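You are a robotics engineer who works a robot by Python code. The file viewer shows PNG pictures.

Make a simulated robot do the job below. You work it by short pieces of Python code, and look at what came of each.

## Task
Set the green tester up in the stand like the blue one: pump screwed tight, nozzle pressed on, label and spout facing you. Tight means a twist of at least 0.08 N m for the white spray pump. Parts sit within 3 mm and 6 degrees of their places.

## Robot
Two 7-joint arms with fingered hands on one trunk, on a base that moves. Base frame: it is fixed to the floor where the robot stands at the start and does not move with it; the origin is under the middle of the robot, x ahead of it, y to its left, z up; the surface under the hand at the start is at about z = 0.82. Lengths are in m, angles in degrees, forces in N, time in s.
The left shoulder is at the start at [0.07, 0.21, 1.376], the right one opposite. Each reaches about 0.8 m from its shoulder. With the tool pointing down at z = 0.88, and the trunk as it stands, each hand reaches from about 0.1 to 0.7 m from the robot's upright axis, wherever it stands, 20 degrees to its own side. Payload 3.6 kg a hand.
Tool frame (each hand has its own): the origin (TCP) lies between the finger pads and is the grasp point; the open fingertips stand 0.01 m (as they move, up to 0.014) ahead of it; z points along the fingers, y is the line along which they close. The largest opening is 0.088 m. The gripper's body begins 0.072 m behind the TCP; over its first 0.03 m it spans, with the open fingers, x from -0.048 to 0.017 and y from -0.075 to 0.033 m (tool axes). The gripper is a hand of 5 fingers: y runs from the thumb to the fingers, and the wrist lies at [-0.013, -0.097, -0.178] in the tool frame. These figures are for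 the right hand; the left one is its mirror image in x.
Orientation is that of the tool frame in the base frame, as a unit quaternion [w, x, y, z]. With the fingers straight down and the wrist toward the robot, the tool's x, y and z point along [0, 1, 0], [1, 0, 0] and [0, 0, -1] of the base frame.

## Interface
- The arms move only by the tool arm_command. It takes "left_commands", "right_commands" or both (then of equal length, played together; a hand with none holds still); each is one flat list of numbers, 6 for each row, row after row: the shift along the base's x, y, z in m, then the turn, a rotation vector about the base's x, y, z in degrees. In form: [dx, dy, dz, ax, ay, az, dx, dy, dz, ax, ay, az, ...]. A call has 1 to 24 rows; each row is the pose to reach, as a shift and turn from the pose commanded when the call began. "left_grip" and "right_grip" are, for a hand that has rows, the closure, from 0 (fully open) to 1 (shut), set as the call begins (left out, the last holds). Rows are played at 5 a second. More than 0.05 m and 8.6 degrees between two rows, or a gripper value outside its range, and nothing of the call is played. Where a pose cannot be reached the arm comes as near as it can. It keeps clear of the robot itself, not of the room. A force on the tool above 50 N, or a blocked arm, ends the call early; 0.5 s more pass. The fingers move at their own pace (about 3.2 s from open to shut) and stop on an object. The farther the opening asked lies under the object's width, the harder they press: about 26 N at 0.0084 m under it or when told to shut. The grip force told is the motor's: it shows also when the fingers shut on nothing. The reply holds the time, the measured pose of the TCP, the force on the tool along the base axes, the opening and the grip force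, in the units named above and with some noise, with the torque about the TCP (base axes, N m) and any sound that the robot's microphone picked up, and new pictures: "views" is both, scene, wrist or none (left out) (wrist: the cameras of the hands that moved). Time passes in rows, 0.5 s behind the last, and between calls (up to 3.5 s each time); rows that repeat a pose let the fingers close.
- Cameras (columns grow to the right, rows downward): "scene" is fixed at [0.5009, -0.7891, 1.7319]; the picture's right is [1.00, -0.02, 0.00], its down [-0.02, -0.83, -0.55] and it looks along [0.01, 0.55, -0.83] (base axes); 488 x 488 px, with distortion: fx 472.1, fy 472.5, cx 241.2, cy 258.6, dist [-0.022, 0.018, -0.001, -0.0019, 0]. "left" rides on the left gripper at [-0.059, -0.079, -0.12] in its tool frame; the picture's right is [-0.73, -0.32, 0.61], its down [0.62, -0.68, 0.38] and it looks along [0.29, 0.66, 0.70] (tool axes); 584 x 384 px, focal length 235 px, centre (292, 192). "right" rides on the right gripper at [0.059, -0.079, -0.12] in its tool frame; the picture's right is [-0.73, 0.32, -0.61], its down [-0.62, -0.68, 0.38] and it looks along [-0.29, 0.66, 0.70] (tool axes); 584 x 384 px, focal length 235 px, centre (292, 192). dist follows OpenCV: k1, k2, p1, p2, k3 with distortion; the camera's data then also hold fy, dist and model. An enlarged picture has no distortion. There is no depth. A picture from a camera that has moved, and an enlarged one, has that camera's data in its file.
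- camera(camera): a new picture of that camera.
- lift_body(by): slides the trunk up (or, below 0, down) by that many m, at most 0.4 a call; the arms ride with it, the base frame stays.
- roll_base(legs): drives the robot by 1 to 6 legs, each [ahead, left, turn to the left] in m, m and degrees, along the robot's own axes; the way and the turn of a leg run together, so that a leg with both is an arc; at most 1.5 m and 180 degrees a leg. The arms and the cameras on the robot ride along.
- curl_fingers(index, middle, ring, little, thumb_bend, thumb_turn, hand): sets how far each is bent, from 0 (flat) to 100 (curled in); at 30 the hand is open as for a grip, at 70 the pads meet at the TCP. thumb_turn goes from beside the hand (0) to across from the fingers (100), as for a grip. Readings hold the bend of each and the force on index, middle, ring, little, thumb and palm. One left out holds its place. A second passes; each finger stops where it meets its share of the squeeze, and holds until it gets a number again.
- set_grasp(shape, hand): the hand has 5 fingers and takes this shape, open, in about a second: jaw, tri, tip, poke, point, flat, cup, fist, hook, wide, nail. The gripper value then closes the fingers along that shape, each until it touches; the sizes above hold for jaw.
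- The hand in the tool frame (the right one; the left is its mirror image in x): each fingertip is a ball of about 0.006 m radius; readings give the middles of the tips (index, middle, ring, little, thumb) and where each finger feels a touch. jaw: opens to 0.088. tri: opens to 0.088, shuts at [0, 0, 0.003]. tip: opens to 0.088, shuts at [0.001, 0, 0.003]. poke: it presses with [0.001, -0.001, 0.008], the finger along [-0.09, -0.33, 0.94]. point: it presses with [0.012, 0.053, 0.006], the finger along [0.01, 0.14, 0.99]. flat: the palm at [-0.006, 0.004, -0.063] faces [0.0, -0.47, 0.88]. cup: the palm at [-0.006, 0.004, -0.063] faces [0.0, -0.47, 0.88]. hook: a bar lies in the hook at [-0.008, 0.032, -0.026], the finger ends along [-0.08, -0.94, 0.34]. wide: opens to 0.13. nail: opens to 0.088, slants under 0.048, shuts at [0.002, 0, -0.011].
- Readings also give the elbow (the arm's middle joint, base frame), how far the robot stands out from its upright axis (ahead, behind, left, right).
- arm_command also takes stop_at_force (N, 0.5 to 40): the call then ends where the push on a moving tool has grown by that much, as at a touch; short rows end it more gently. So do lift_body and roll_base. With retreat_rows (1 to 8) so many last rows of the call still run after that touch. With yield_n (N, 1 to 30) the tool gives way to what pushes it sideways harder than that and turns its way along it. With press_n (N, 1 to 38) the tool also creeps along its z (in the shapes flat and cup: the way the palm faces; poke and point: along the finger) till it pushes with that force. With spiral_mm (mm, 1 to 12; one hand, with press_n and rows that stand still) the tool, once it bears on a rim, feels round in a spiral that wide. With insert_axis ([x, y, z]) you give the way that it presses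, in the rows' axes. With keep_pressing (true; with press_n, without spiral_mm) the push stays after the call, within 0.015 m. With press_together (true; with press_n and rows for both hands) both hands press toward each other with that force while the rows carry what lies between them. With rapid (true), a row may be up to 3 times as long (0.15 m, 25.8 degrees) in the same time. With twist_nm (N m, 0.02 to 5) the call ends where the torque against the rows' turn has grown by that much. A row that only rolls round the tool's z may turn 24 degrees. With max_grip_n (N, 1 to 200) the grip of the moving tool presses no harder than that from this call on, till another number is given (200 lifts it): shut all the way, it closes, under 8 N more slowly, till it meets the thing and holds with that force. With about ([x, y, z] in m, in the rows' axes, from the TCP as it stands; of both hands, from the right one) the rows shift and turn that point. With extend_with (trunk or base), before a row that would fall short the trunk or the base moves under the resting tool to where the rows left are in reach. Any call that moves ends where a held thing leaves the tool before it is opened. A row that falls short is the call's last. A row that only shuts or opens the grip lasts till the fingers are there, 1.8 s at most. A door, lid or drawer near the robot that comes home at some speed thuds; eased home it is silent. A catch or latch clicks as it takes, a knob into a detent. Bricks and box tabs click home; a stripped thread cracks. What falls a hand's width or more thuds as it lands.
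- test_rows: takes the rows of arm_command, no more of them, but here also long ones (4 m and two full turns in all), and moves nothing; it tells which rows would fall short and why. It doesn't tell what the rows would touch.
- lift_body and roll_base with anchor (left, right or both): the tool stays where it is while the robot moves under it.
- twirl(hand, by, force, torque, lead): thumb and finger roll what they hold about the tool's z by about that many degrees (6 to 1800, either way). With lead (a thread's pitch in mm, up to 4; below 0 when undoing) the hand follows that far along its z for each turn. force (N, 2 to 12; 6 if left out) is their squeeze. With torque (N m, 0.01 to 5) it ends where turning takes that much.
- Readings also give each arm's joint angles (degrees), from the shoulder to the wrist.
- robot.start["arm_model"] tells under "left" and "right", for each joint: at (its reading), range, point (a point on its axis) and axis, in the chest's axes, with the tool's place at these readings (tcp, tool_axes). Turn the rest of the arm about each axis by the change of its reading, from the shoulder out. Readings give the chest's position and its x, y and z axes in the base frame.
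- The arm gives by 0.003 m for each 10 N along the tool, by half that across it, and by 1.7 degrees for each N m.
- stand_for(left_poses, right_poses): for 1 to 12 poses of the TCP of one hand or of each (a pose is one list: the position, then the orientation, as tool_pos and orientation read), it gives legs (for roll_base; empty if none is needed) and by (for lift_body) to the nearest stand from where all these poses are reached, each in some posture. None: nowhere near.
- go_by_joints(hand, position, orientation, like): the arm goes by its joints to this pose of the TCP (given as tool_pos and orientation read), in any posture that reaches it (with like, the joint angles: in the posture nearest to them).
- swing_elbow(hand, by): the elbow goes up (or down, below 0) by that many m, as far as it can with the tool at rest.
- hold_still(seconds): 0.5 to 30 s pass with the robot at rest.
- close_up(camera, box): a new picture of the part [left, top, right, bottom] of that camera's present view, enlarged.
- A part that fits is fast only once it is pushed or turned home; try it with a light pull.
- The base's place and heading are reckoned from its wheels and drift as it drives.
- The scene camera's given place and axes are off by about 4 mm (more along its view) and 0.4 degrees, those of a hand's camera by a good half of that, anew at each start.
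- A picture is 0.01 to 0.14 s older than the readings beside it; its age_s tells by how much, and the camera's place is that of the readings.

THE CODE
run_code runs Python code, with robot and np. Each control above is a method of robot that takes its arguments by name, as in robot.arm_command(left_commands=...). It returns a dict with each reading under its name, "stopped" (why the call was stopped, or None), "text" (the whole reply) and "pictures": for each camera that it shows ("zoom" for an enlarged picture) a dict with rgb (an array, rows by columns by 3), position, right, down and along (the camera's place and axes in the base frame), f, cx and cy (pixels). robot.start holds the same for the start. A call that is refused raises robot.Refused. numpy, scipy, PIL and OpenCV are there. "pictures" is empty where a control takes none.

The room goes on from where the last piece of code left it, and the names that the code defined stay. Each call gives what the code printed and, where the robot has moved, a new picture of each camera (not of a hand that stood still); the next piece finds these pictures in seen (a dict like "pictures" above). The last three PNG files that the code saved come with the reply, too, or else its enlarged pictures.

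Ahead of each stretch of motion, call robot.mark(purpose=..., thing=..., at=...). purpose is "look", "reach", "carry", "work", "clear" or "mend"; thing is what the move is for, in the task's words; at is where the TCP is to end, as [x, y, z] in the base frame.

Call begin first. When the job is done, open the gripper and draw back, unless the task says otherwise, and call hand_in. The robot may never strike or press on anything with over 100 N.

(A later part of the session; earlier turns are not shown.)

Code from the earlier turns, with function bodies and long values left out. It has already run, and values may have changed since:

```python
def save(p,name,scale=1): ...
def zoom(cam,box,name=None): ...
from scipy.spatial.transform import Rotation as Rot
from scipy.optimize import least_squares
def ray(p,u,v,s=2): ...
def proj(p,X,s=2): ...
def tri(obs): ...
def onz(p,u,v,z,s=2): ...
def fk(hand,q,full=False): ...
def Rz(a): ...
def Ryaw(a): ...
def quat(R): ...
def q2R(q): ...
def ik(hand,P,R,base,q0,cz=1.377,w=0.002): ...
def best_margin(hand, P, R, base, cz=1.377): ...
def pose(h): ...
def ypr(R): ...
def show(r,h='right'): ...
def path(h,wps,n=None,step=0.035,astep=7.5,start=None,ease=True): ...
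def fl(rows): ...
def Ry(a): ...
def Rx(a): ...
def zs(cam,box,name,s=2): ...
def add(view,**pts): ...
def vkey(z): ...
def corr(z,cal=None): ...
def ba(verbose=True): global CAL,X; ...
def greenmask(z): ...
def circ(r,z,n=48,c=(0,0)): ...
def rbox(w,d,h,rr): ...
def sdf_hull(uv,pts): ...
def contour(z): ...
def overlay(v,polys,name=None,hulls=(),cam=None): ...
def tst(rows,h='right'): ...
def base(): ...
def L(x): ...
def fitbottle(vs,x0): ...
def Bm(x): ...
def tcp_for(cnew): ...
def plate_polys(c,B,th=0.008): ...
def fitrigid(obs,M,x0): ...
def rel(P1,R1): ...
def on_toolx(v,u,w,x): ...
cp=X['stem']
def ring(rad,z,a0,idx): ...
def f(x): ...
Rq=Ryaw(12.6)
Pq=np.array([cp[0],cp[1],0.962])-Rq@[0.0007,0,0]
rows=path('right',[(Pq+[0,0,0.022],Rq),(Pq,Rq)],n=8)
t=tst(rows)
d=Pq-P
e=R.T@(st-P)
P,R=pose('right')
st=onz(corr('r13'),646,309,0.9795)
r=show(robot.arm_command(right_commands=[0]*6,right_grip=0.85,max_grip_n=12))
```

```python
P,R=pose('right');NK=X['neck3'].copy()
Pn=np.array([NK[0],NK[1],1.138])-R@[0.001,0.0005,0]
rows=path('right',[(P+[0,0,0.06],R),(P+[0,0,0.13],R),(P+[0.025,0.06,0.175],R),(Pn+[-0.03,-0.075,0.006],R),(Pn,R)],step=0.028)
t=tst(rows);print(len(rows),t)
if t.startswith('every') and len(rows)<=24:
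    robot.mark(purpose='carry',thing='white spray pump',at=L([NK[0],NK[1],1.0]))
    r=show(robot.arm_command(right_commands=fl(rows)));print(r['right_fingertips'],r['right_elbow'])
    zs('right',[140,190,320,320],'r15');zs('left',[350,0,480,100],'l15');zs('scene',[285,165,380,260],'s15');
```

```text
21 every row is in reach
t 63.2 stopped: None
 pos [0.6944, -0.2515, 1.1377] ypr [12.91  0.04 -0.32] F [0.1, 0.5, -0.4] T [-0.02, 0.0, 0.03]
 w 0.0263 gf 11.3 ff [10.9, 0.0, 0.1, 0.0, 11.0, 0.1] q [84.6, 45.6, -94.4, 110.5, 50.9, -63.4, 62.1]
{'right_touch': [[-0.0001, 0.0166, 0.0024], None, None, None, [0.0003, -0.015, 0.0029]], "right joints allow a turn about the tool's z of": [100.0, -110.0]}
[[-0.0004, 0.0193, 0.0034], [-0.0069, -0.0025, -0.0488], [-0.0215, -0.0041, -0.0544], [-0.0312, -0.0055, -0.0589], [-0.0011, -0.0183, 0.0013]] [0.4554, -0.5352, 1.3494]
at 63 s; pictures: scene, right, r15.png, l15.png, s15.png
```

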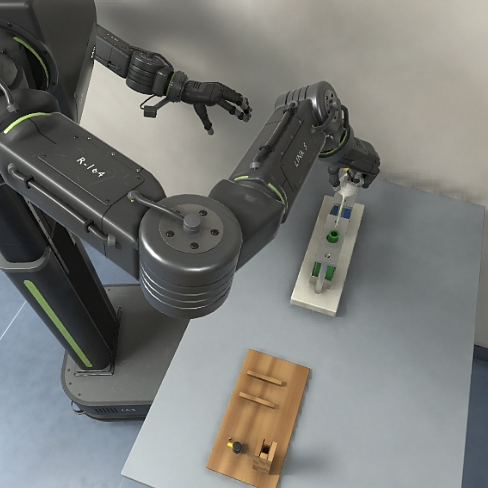

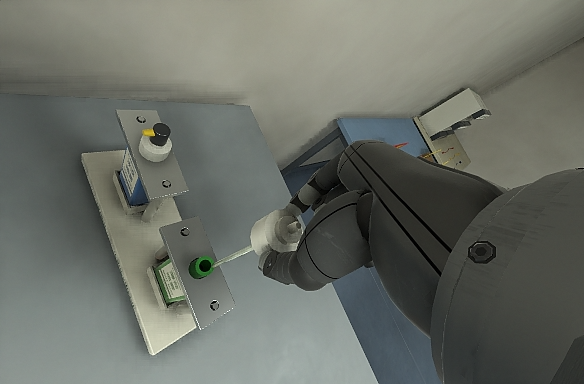

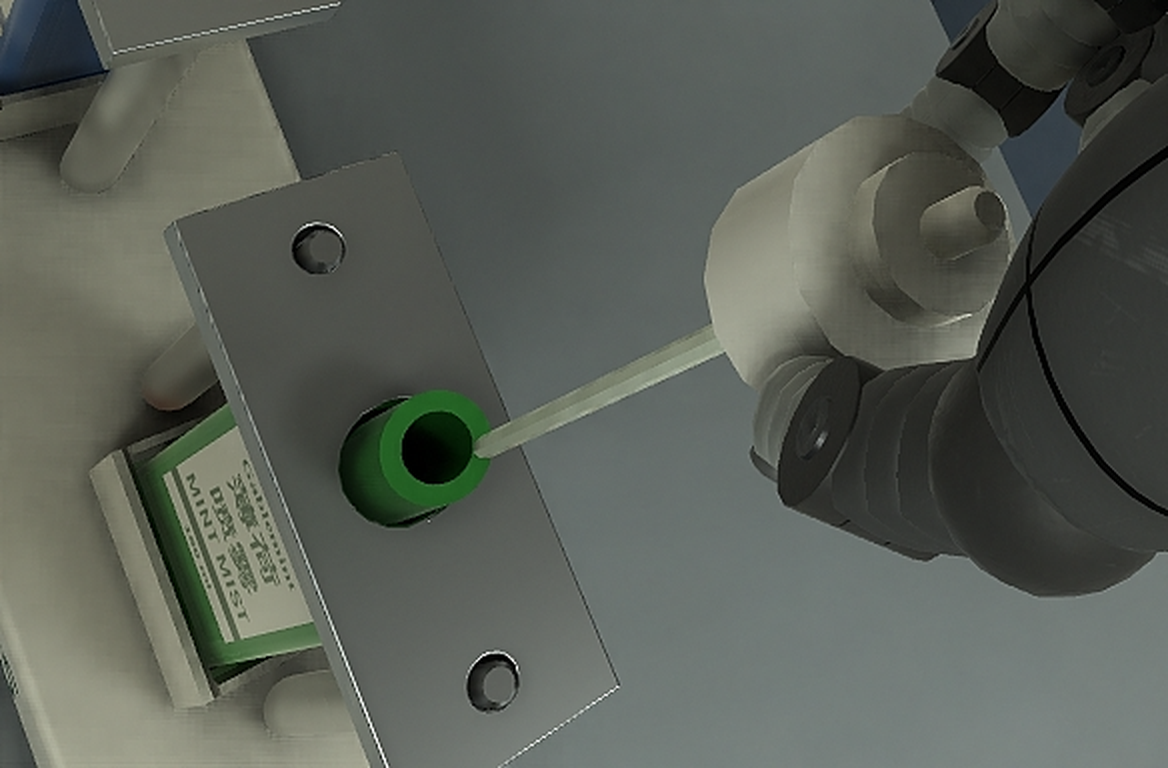

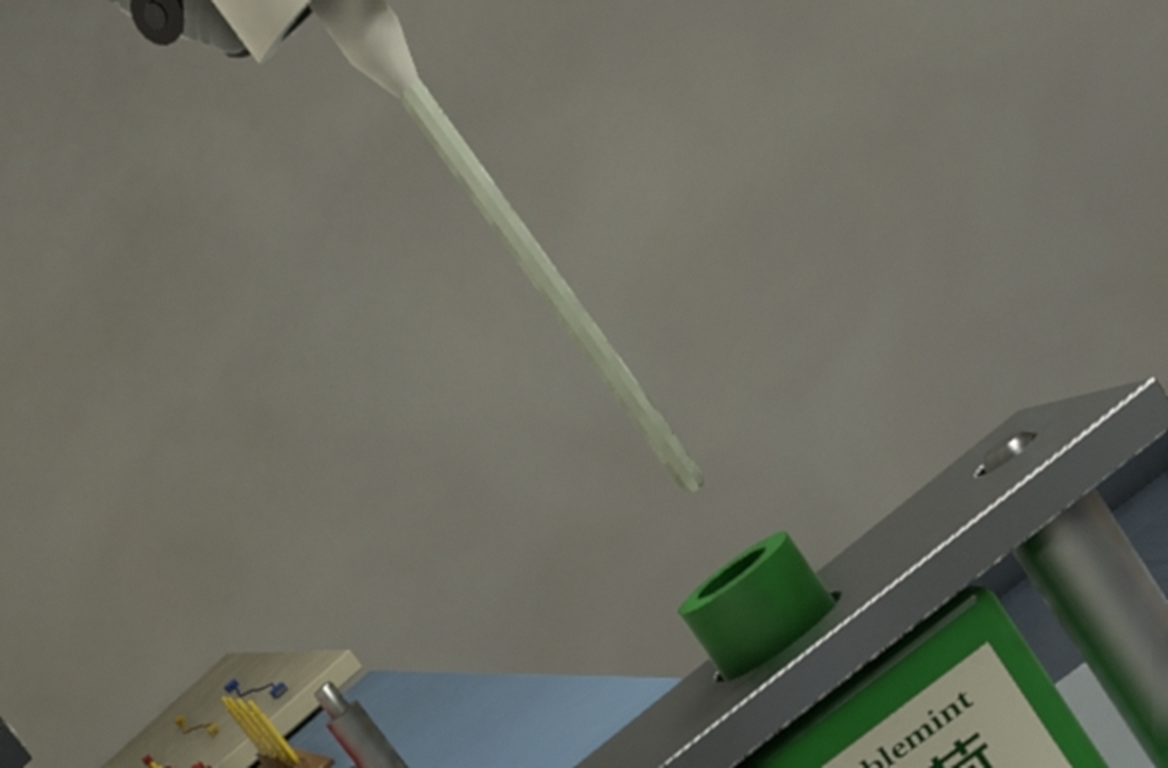

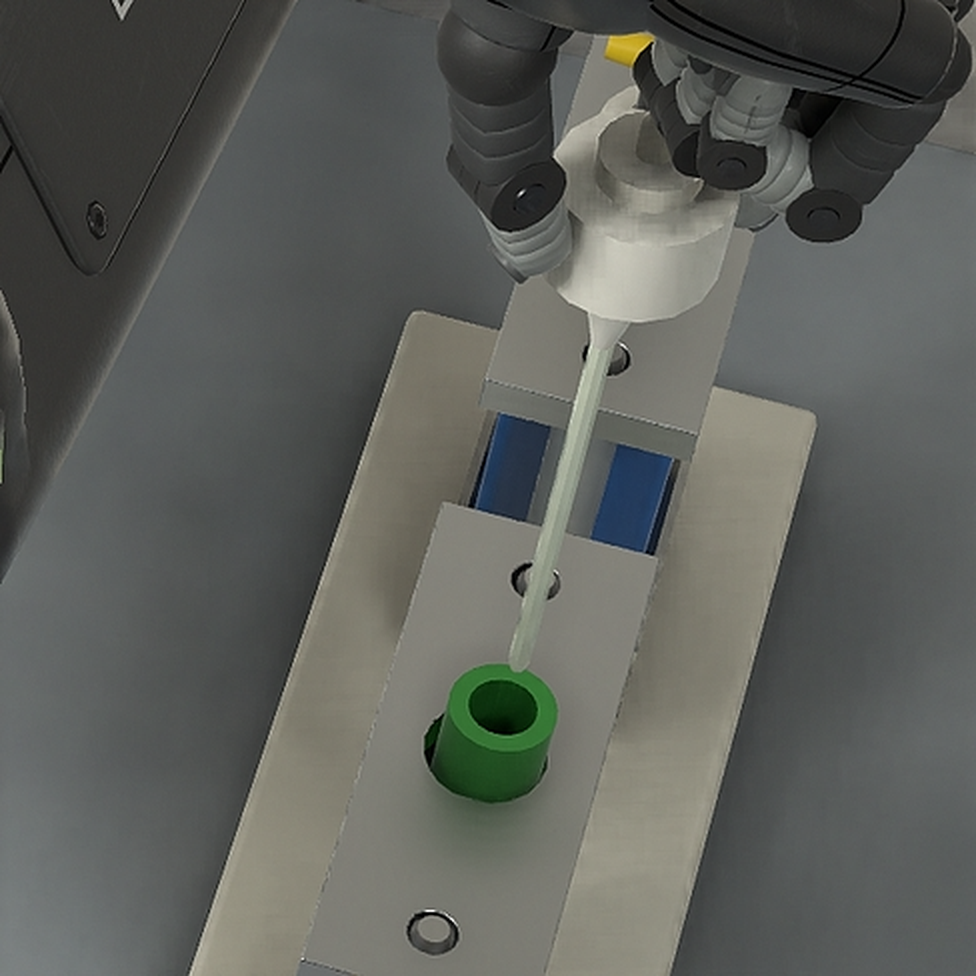

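```python
add('r15',neck3=(438,447),tube=(483,447),pinF=(324,245),pinN=(499,685))
add('l15',neck3=(732,573),tube=(691,480),tubetop=(411,89))
add('s15',neck3=(503,707),tube=(519,661),tubetop=(601,340))
ba(['neck3','tube','tubetop'])
d=X['tubetop']-X['tube'];print(np.degrees(d[:2]/d[2]))
P,R=pose('right');print(R.T@(X['tubetop']-P),R.T@(X['tube']-P))
st=onz(corr('r15'),989,211,P[2]+0.0171);print(st,R.T@(st-P))
def pump_polys(c,B): return [p@B.T+c for p in [circ(.0153,0),circ(.0153,.018),circ(.0085,.018),circ(.0085,.024),circ(.002,.032),np.array([[0,0,0],[0,0,-.11]])]]
ax=(st-X['tube']);ax/=np.linalg.norm(ax);Bp=Rot.align_vectors([ax],[[0,0,1]])[0].as_matrix();print(np.degrees(ax[:2]))
overlay('r15',pump_polys(st-0.032*ax,Bp));overlay('s15',pump_polys(st-0.032*ax,Bp))
```

```text
scene [-3.5  2.5  1.3] [-0.05  0.28  0.26]
right [ 3.1  1.5 -0.6] [-0.07 -0.13  0.16]
left [-0.9  1.7 -0.3] [-0.13  0.03 -0.05]
drift [-0.5  0.8 -1.2] []
('left', 0.0) [-0.4  0.  -0.1] [-0.   -0.08  0.02]
('left', 3.9) [ 0.1 -0.4  0.6] [ 0.   -0.05 -0.12]
('left', 9.4) [-0.   0.  -0.1] [ 0.04  0.01 -0.02]
('left', 18.3) [-0.  -0.1 -0.1] [ 0.04  0.01 -0.01]
('left', 27.0) [ 0.1  0.2 -0.1] [-0.05  0.05  0.04]
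('left', 37.8) [-0.1  0.2  0.1] [-0.05 -0.03  0.04]
('left', 46.8) [ 0.2  0.1 -0.1] [-0.01  0.05  0.03]
('left', 63.2) [ 0.1 -0.  -0.1] [ 0.01  0.04 -0.  ]
('right', 0.0) [0.2 0.1 0. ] [0.02 0.04 0.01]
('right', 3.9) [-0.1  0.3 -0.1] [-0.07 -0.02 -0.  ]
('right', 9.4) [-0.  -0.1 -0. ] [ 0.   -0.02 -0.01]
('right', 18.3) [-0.1 -0.1  0. ] [ 0.01 -0.01  0.  ]
('right', 21.5) [0.2 0.1 0.1] [-0.01  0.02 -0.  ]
('right', 27.0) [-0.2 -0.3 -0.1] [ 0.02 -0.02  0.04]
('right', 37.8) [ 0.   0.5 -0. ] [-0.04  0.   -0.02]
('right', 46.8) [ 0.1 -0.1  0. ] [ 0.    0.   -0.01]
('right', 63.2) [-0.1 -0.3  0.2] [ 0.06 -0.01  0.02]
neck3     [ 0.6951 -0.2509  0.9942] [0.3 0.4 1.2] [0.7, 0.8, 0.3, 0.5, 0.4]
tube      [ 0.6942 -0.254   1.013 ] [0.3 0.4 1.2] [1.7, 1.3, 1.4]
tubetop   [ 0.6938 -0.2523  1.101 ] [0.4 0.5 1.2] [1.2, 1.2]
[-0.2919  1.1009]
[-0.0004 -0.0008  0.0367] [-0.0017 -0.0006  0.1247]
[ 0.6943 -0.2521  1.1548] [-0.0006 -0.0002 -0.0171]
[0.0248 0.7713]
at 63 s; pictures: ov_r15.png, ov_s15.png
```

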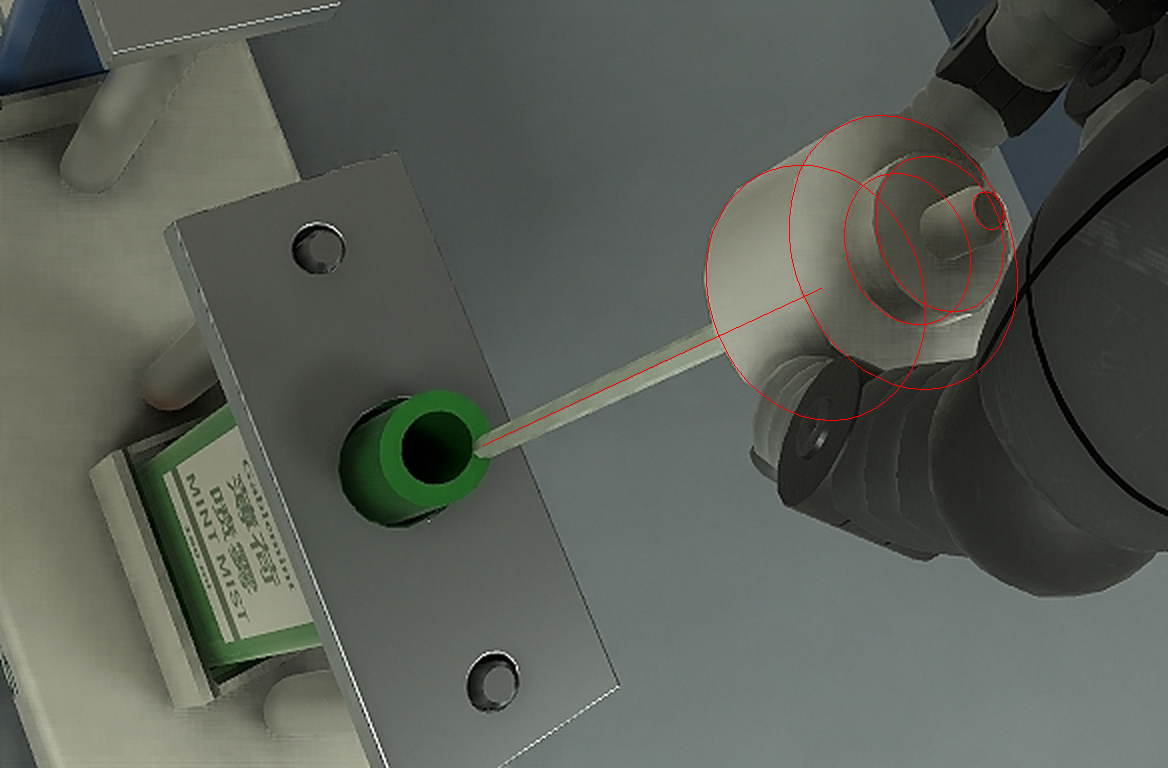

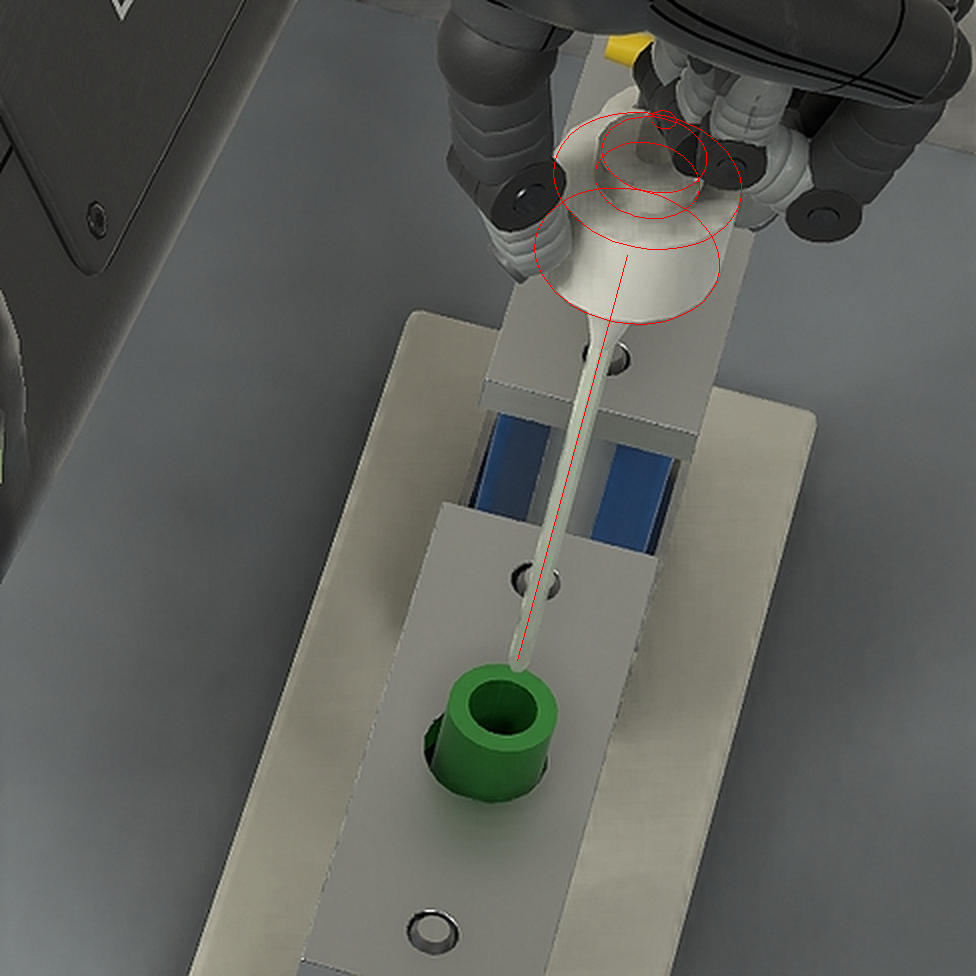

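```python
P,R=pose('right');Rn=Rx(0.8)@R;xy=P[:2]+[0.0009,0.0013]
rows=path('right',[([*xy,1.125],Rn),([*xy,1.09],Rn),([*xy,1.036],Rn)],n=12)
robot.mark(purpose='carry',thing='white spray pump',at=L([*xy,1.002]))
r=show(robot.arm_command(right_commands=fl(rows)))
P,R=pose('right');print(P[:2]-xy)
zs('right',[140,190,320,320],'r16');zs('left',[370,30,467,94],'l16');zs('scene',[295,185,376,266],'s16');
```

```text
t 66.1 stopped: None
 pos [0.6959, -0.2513, 1.0357] ypr [12.75  0.11  0.5 ] F [0.2, 0.3, -0.5] T [0.0, -0.02, -0.03]
 w 0.0264 gf 11.9 ff [11.1, 0.1, 0.0, 0.1, 11.2, 0.0] q [74.5, 42.4, -99.7, 103.0, 38.3, -53.4, 67.8]
{'right_touch': [[-0.0002, 0.0159, 0.0033], None, None, None, [-0.0005, -0.0144, 0.0013]], "right joints allow a turn about the tool's z of": [110.0, -30.0]}
[ 0.0006 -0.0011]
at 66 s; pictures: scene, right, r16.png, l16.png, s16.png
```

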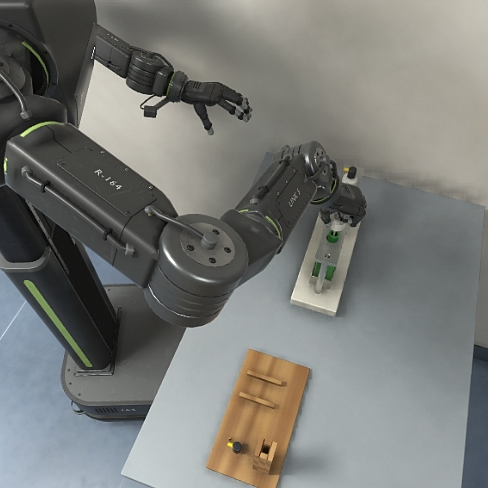

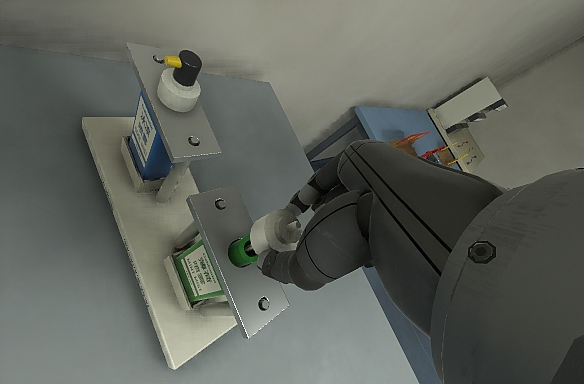

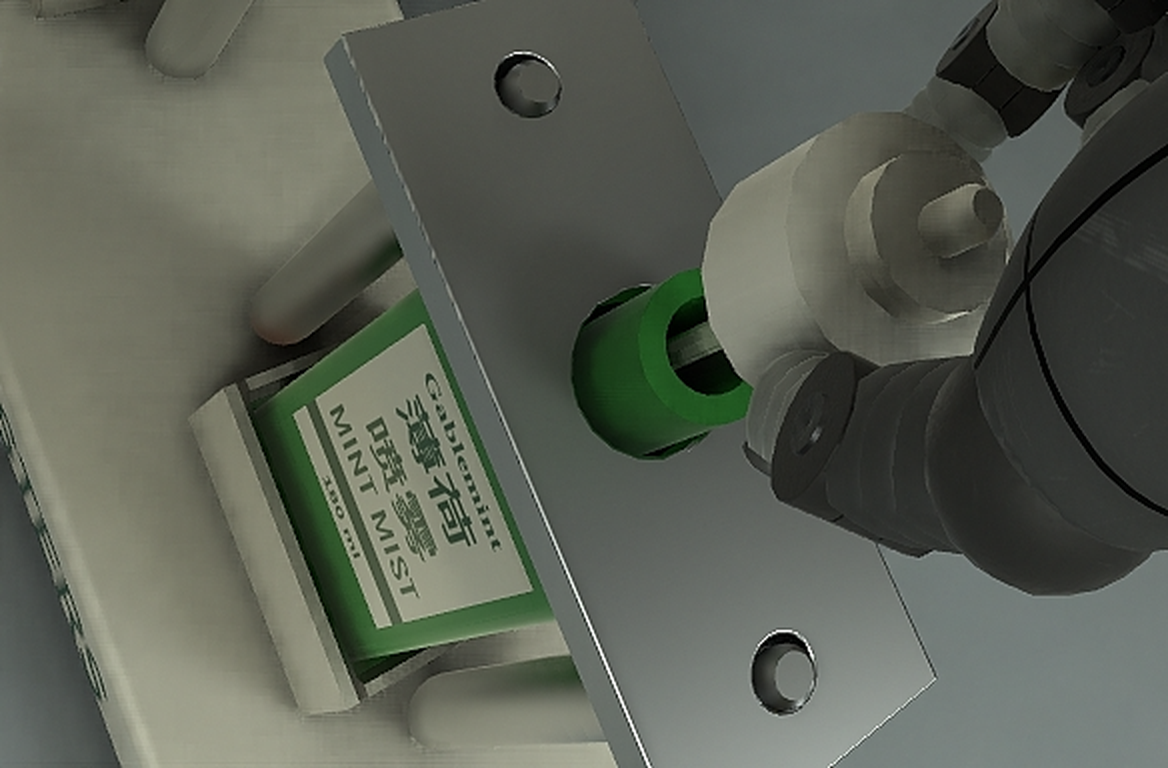

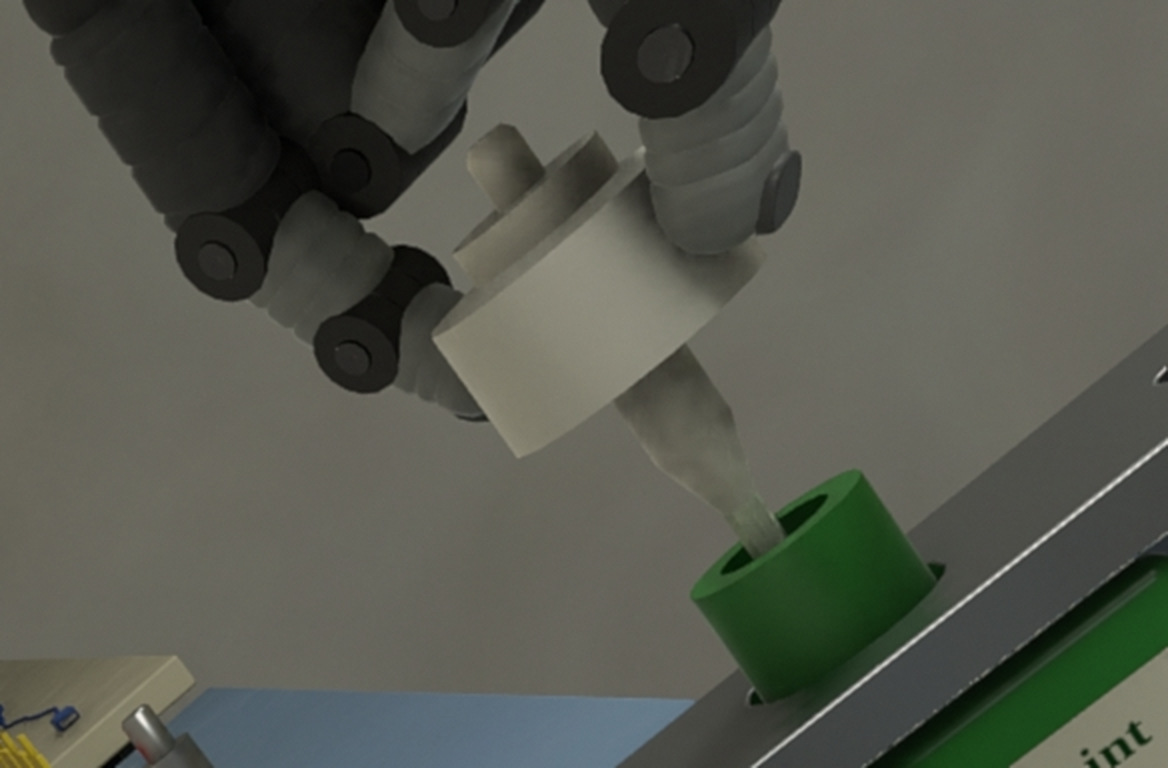

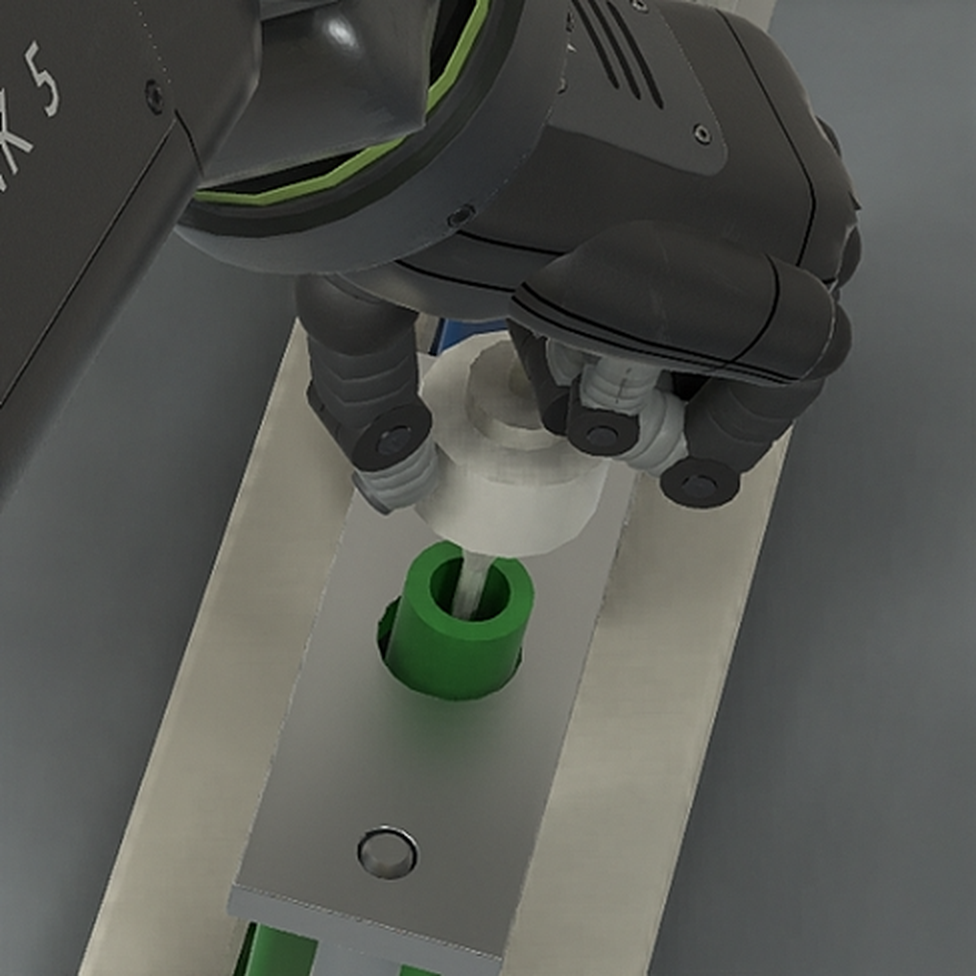

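```python
cl,cs,cr=corr('l16'),corr('s16'),corr('r16')
nk=tri([(cl,775,534),(cs,469,591)]);print('neck',nk)
st=tri([(cl,484,136),(cr,986,208)]);print('stem',st)
zt=st[0][2]-0.0538
tt=tri([(cl,743,508),(cs,476,566)]);print('tubetop',tt,zt)
print(onz(cs,476,566,zt))
off=0.5*(st[0]+tt[0])[:2]-nk[0][:2];print(off)
off=np.clip(off,-0.001,0.001)
rows=np.array([[-off[0],-off[1],-dz,0,0,0] for dz in [0.004,0.009,0.014,0.019,0.023,0.026,0.028,0.030,0.0315,0.033,0.0345,0.036,0.0375,0.039]])
r=show(robot.arm_command(right_commands=fl(rows),stop_at_force=3))
zs('right',[140,190,320,320],'r17');zs('left',[370,30,467,94],'l17');zs('scene',[295,185,376,266],'s17');
```

```text
neck (array([ 0.6951, -0.2508,  0.9942]), [np.float64(0.4), np.float64(0.4)])
stem (array([ 0.694 , -0.2493,  1.0543]), [np.float64(0.7), np.float64(0.7)])
tubetop (array([ 0.6955, -0.2497,  0.9993]), [np.float64(0.4), np.float64(0.4)]) 1.0004968500502196
[ 0.6949 -0.251   1.0005]
[-0.0004  0.0013]
t 68.6 stopped: stopped in row 10 (right hand): the force on the tool changed by as much as was asked; the commanded pose now lies on the row's line, as far along as the tool got
 pos [0.6961, -0.2499, 1.0078] ypr [12.66  0.02  0.57] F [0.3, 0.0, 1.4] T [0.01, 0.01, -0.03]
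 w 0.0264 gf 11.8 ff [11.2, 0.0, 0.0, 0.0, 11.5, 0.0] q [71.0, 41.0, -99.8, 99.6, 35.1, -51.0, 68.6]
{'right_touch': [[-0.0009, 0.0156, 0.0034], None, None, None, [-0.0005, -0.014, 0.002]], "right joints allow a turn about the tool's z of": [120.0, -30.0], 'stopped in row 10 (right hand)': "the force on the tool changed by as much as was asked; the commanded pose now lies on the row's line, as far along as the tool got"}
at 69 s; pictures: scene, right, r17.png, l17.png, s17.png
```

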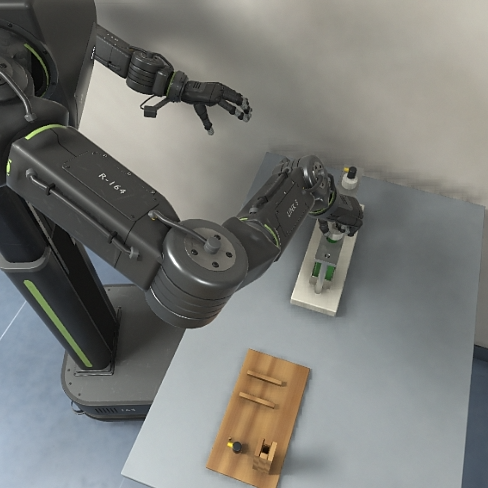

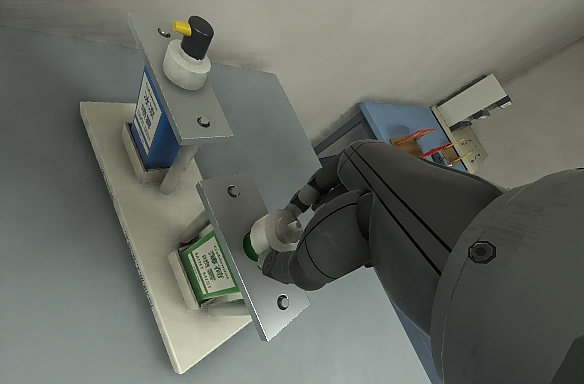

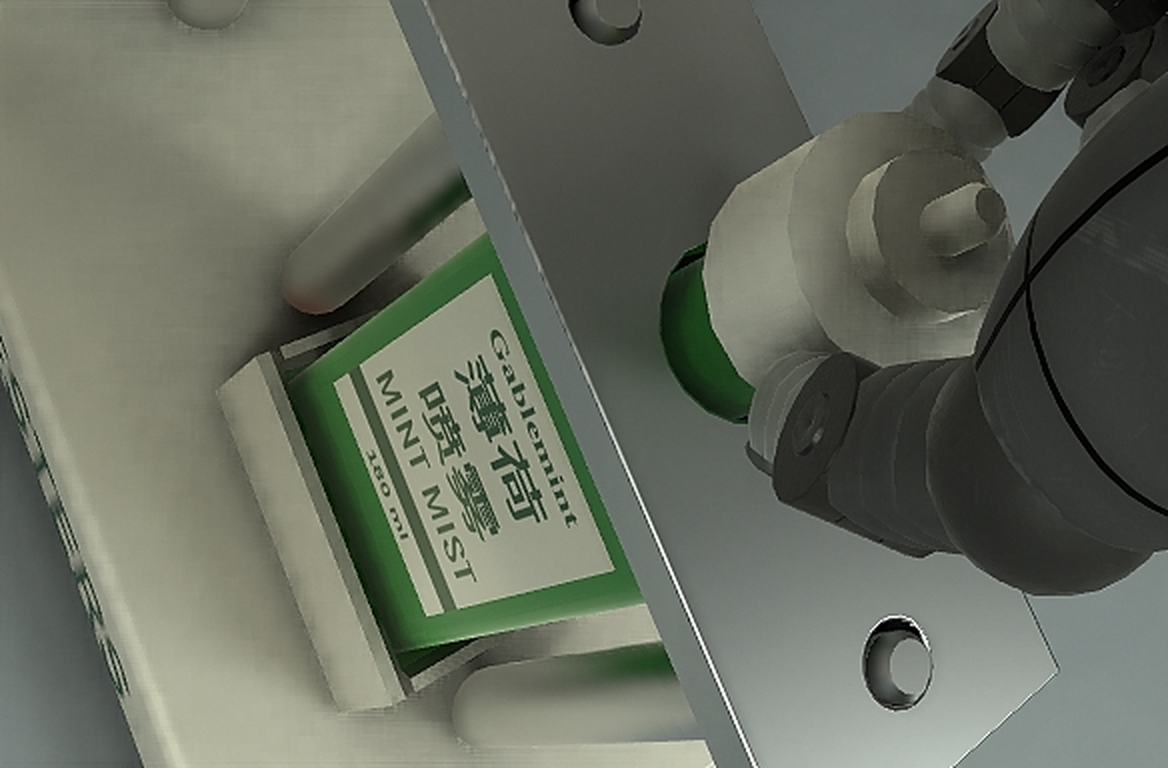

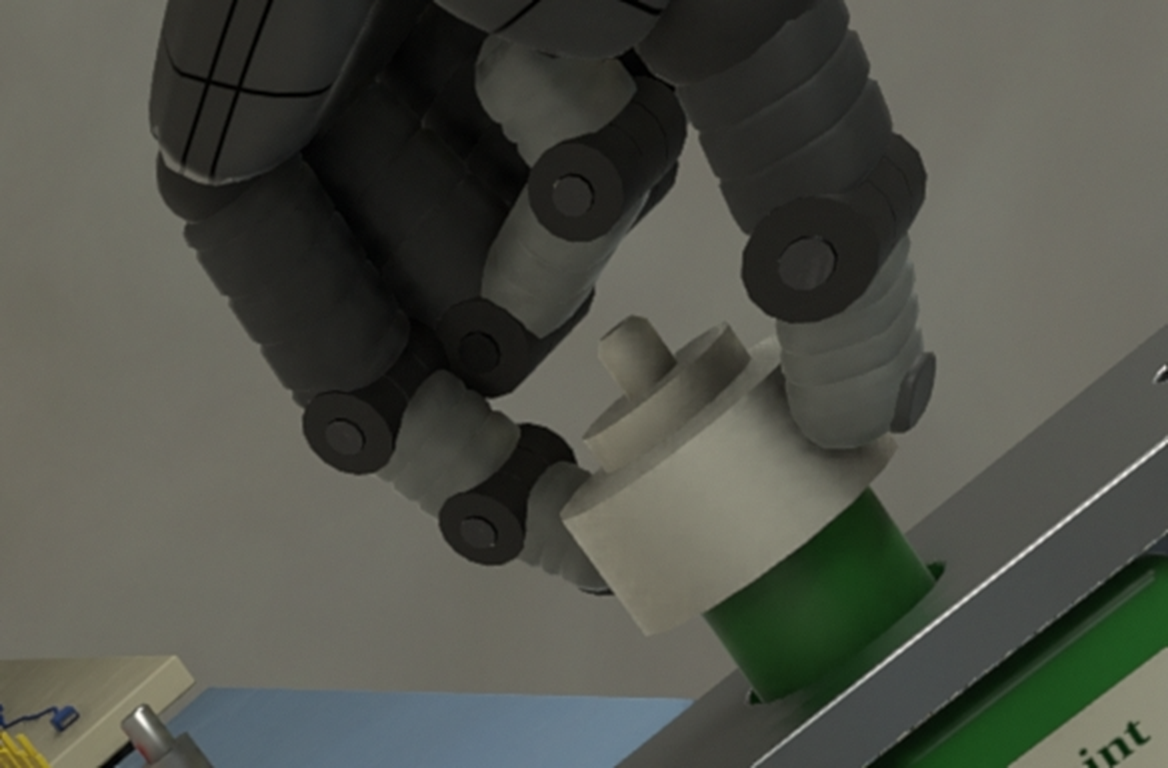

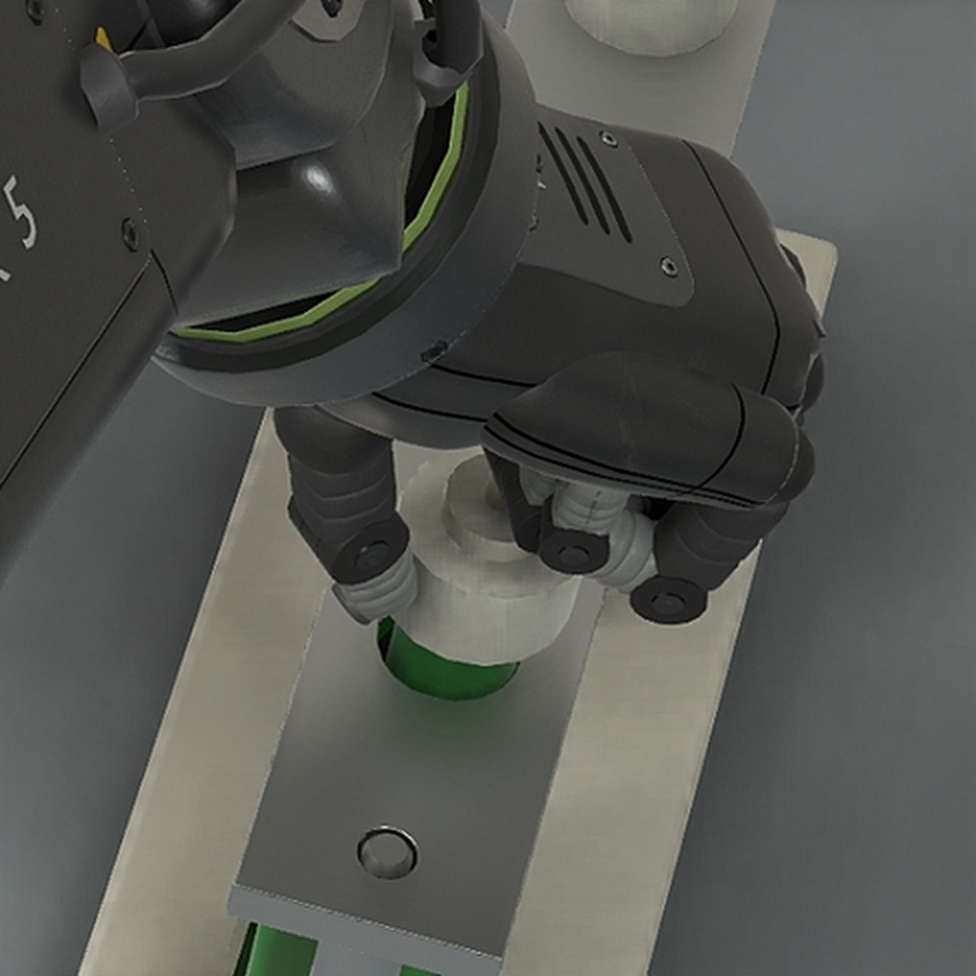

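```python
def sil_ends(cam,C,direc):
    uv=proj(cam,C);t=uv@np.array(direc);return uv[np.argmin(t)],uv[np.argmax(t)]
cl,cs,cr=corr('l17'),corr('s17'),corr('r17')
dl=np.array([0.81,-0.587])
def capres(x):
    B=Ry(x[3])@Rx(x[4]);c=x[:3]/1000
    bot=circ(.01535,0,200)@B.T+c;top=circ(.01535,.018,200)@B.T+c;stem=B@[0,0,.032]+c
    a,b=sil_ends(cl,bot,dl);a2,_=sil_ends(cl,top,dl)
    return np.r_[a-[648,636],b-[897,452],a2-[562,517],proj(cl,stem)-[615,327],proj(cr,stem)-[990,207],sdf_hull(proj(cr,np.r_[bot,top]),np.array([[703,270],[720,205],[775,161],[720,340],[870,112],[920,364]])),sdf_hull(proj(cs,np.r_[bot,top]),np.array([[577,595],[555,645],[490,665],[420,643]]))]
s=least_squares(capres,[695,-250,994,0,0],loss='soft_l1');print(s.x,s.fun.round(1))
nkc=np.array([.6951,-.2508,0])
neckp=[circ(.0103,.9942)+nkc,circ(.0103,.978)+nkc]
pp=pump_polys(s.x[:3]/1000,Ry(s.x[3])@Rx(s.x[4]))
overlay('l17',pp+neckp);overlay('r16',neckp);overlay('s17',pp+neckp)
```

```text
[ 696.67   -249.9947  993.7034   -0.5201    0.767 ] [ -4.4  -0.    1.4  -1.9   1.8   3.1   7.8   3.    0.2   0.3   0.9   0.3  -3.    0.5  -2.6 -27.1  -0.2   3.9   1.    0.5]
at 69 s; pictures: ov_l17.png, ov_r16.png, ov_s17.png
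```

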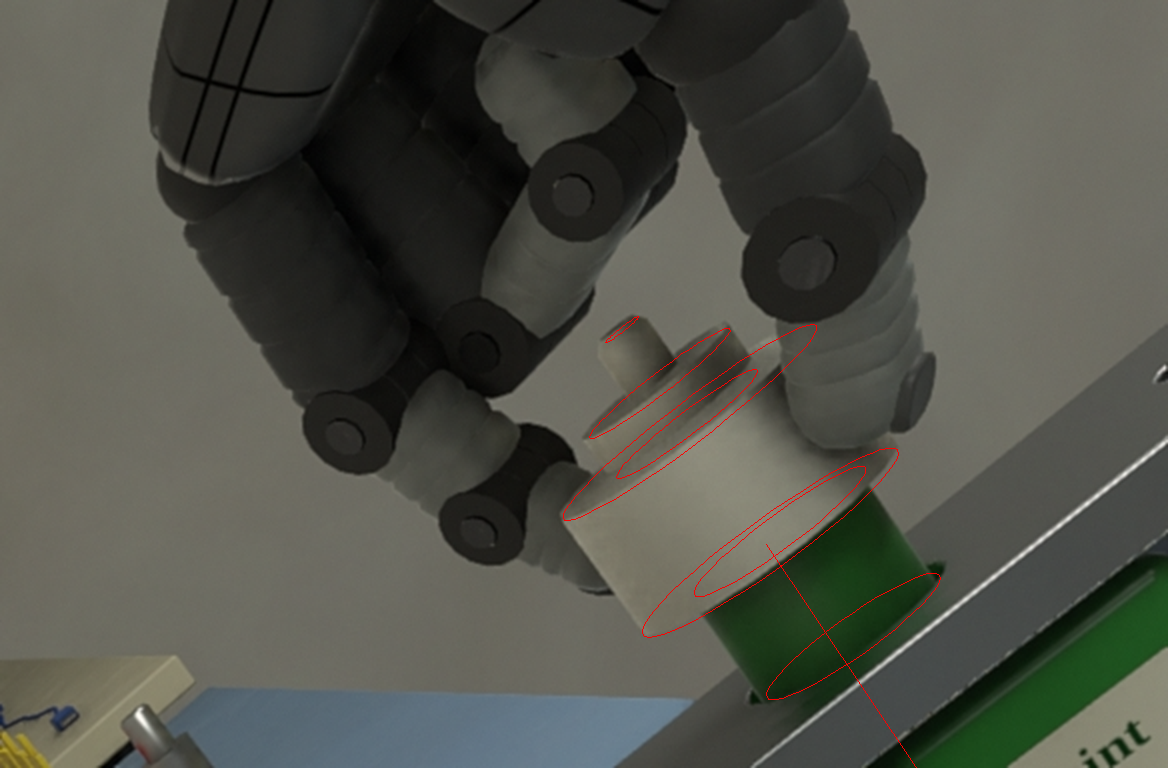

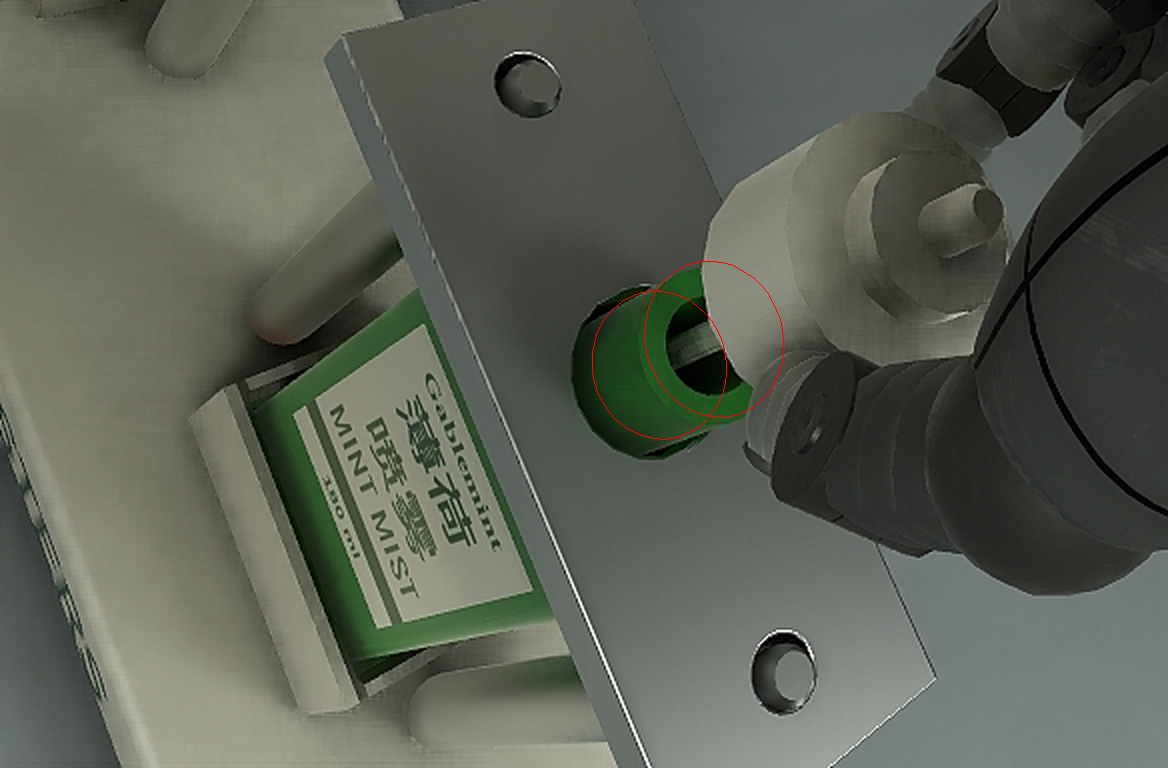

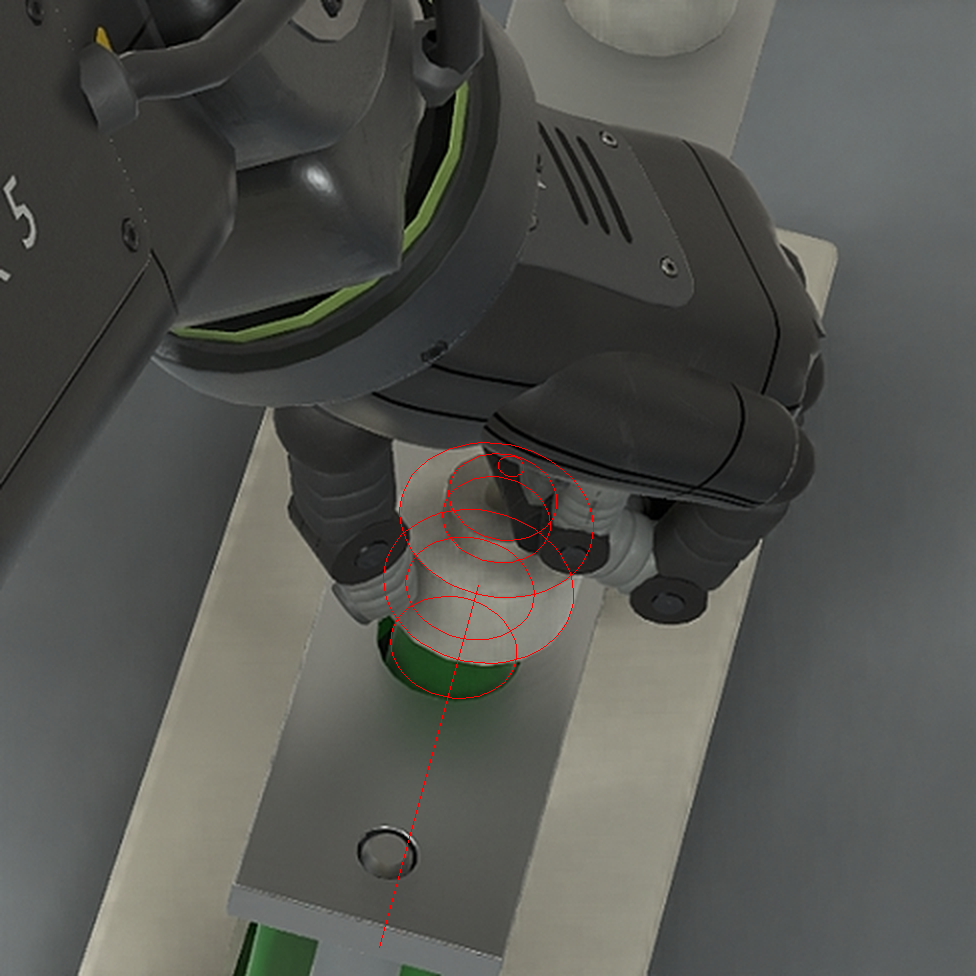

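```python
rows=np.array([[-0.0009,-0.0004,0.0007,0,0,0],[-0.0017,-0.0007,0.0005,0,0,0]]+[[-0.0017,-0.0007,-dz,0,0,0] for dz in [0.0005,0.0015,0.003,0.0045,0.006,0.0075,0.009,0.0105,0.012]])
r=show(robot.arm_command(right_commands=fl(rows),stop_at_force=3))
zs('right',[140,190,320,320],'r18');zs('left',[370,30,467,94],'l18');zs('scene',[295,185,376,266],'s18');
```

```text
t 70.5 stopped: stopped in row 7 (right hand): the force on the tool changed by as much as was asked; the commanded pose now lies on the row's line, as far along as the tool got
 pos [0.695, -0.251, 1.0076] ypr [12.66  0.04  0.41] F [-0.3, -0.1, 1.2] T [0.01, 0.01, 0.03]
 w 0.0261 gf 12.0 ff [11.5, 0.0, 0.0, 0.0, 11.7, 0.0] q [70.7, 41.4, -99.6, 100.0, 34.7, -51.0, 68.6]
{'right_touch': [[-0.0017, 0.0165, 0.0028], None, None, None, [-0.0012, -0.0131, 0.0006]], "right joints allow a turn about the tool's z of": [120.0, -30.0], 'stopped in row 7 (right hand)': "the force on the tool changed by as much as was asked; the commanded pose now lies on the row's line, as far along as the tool got"}
at 71 s; pictures: scene, r18.png, l18.png, s18.png
```

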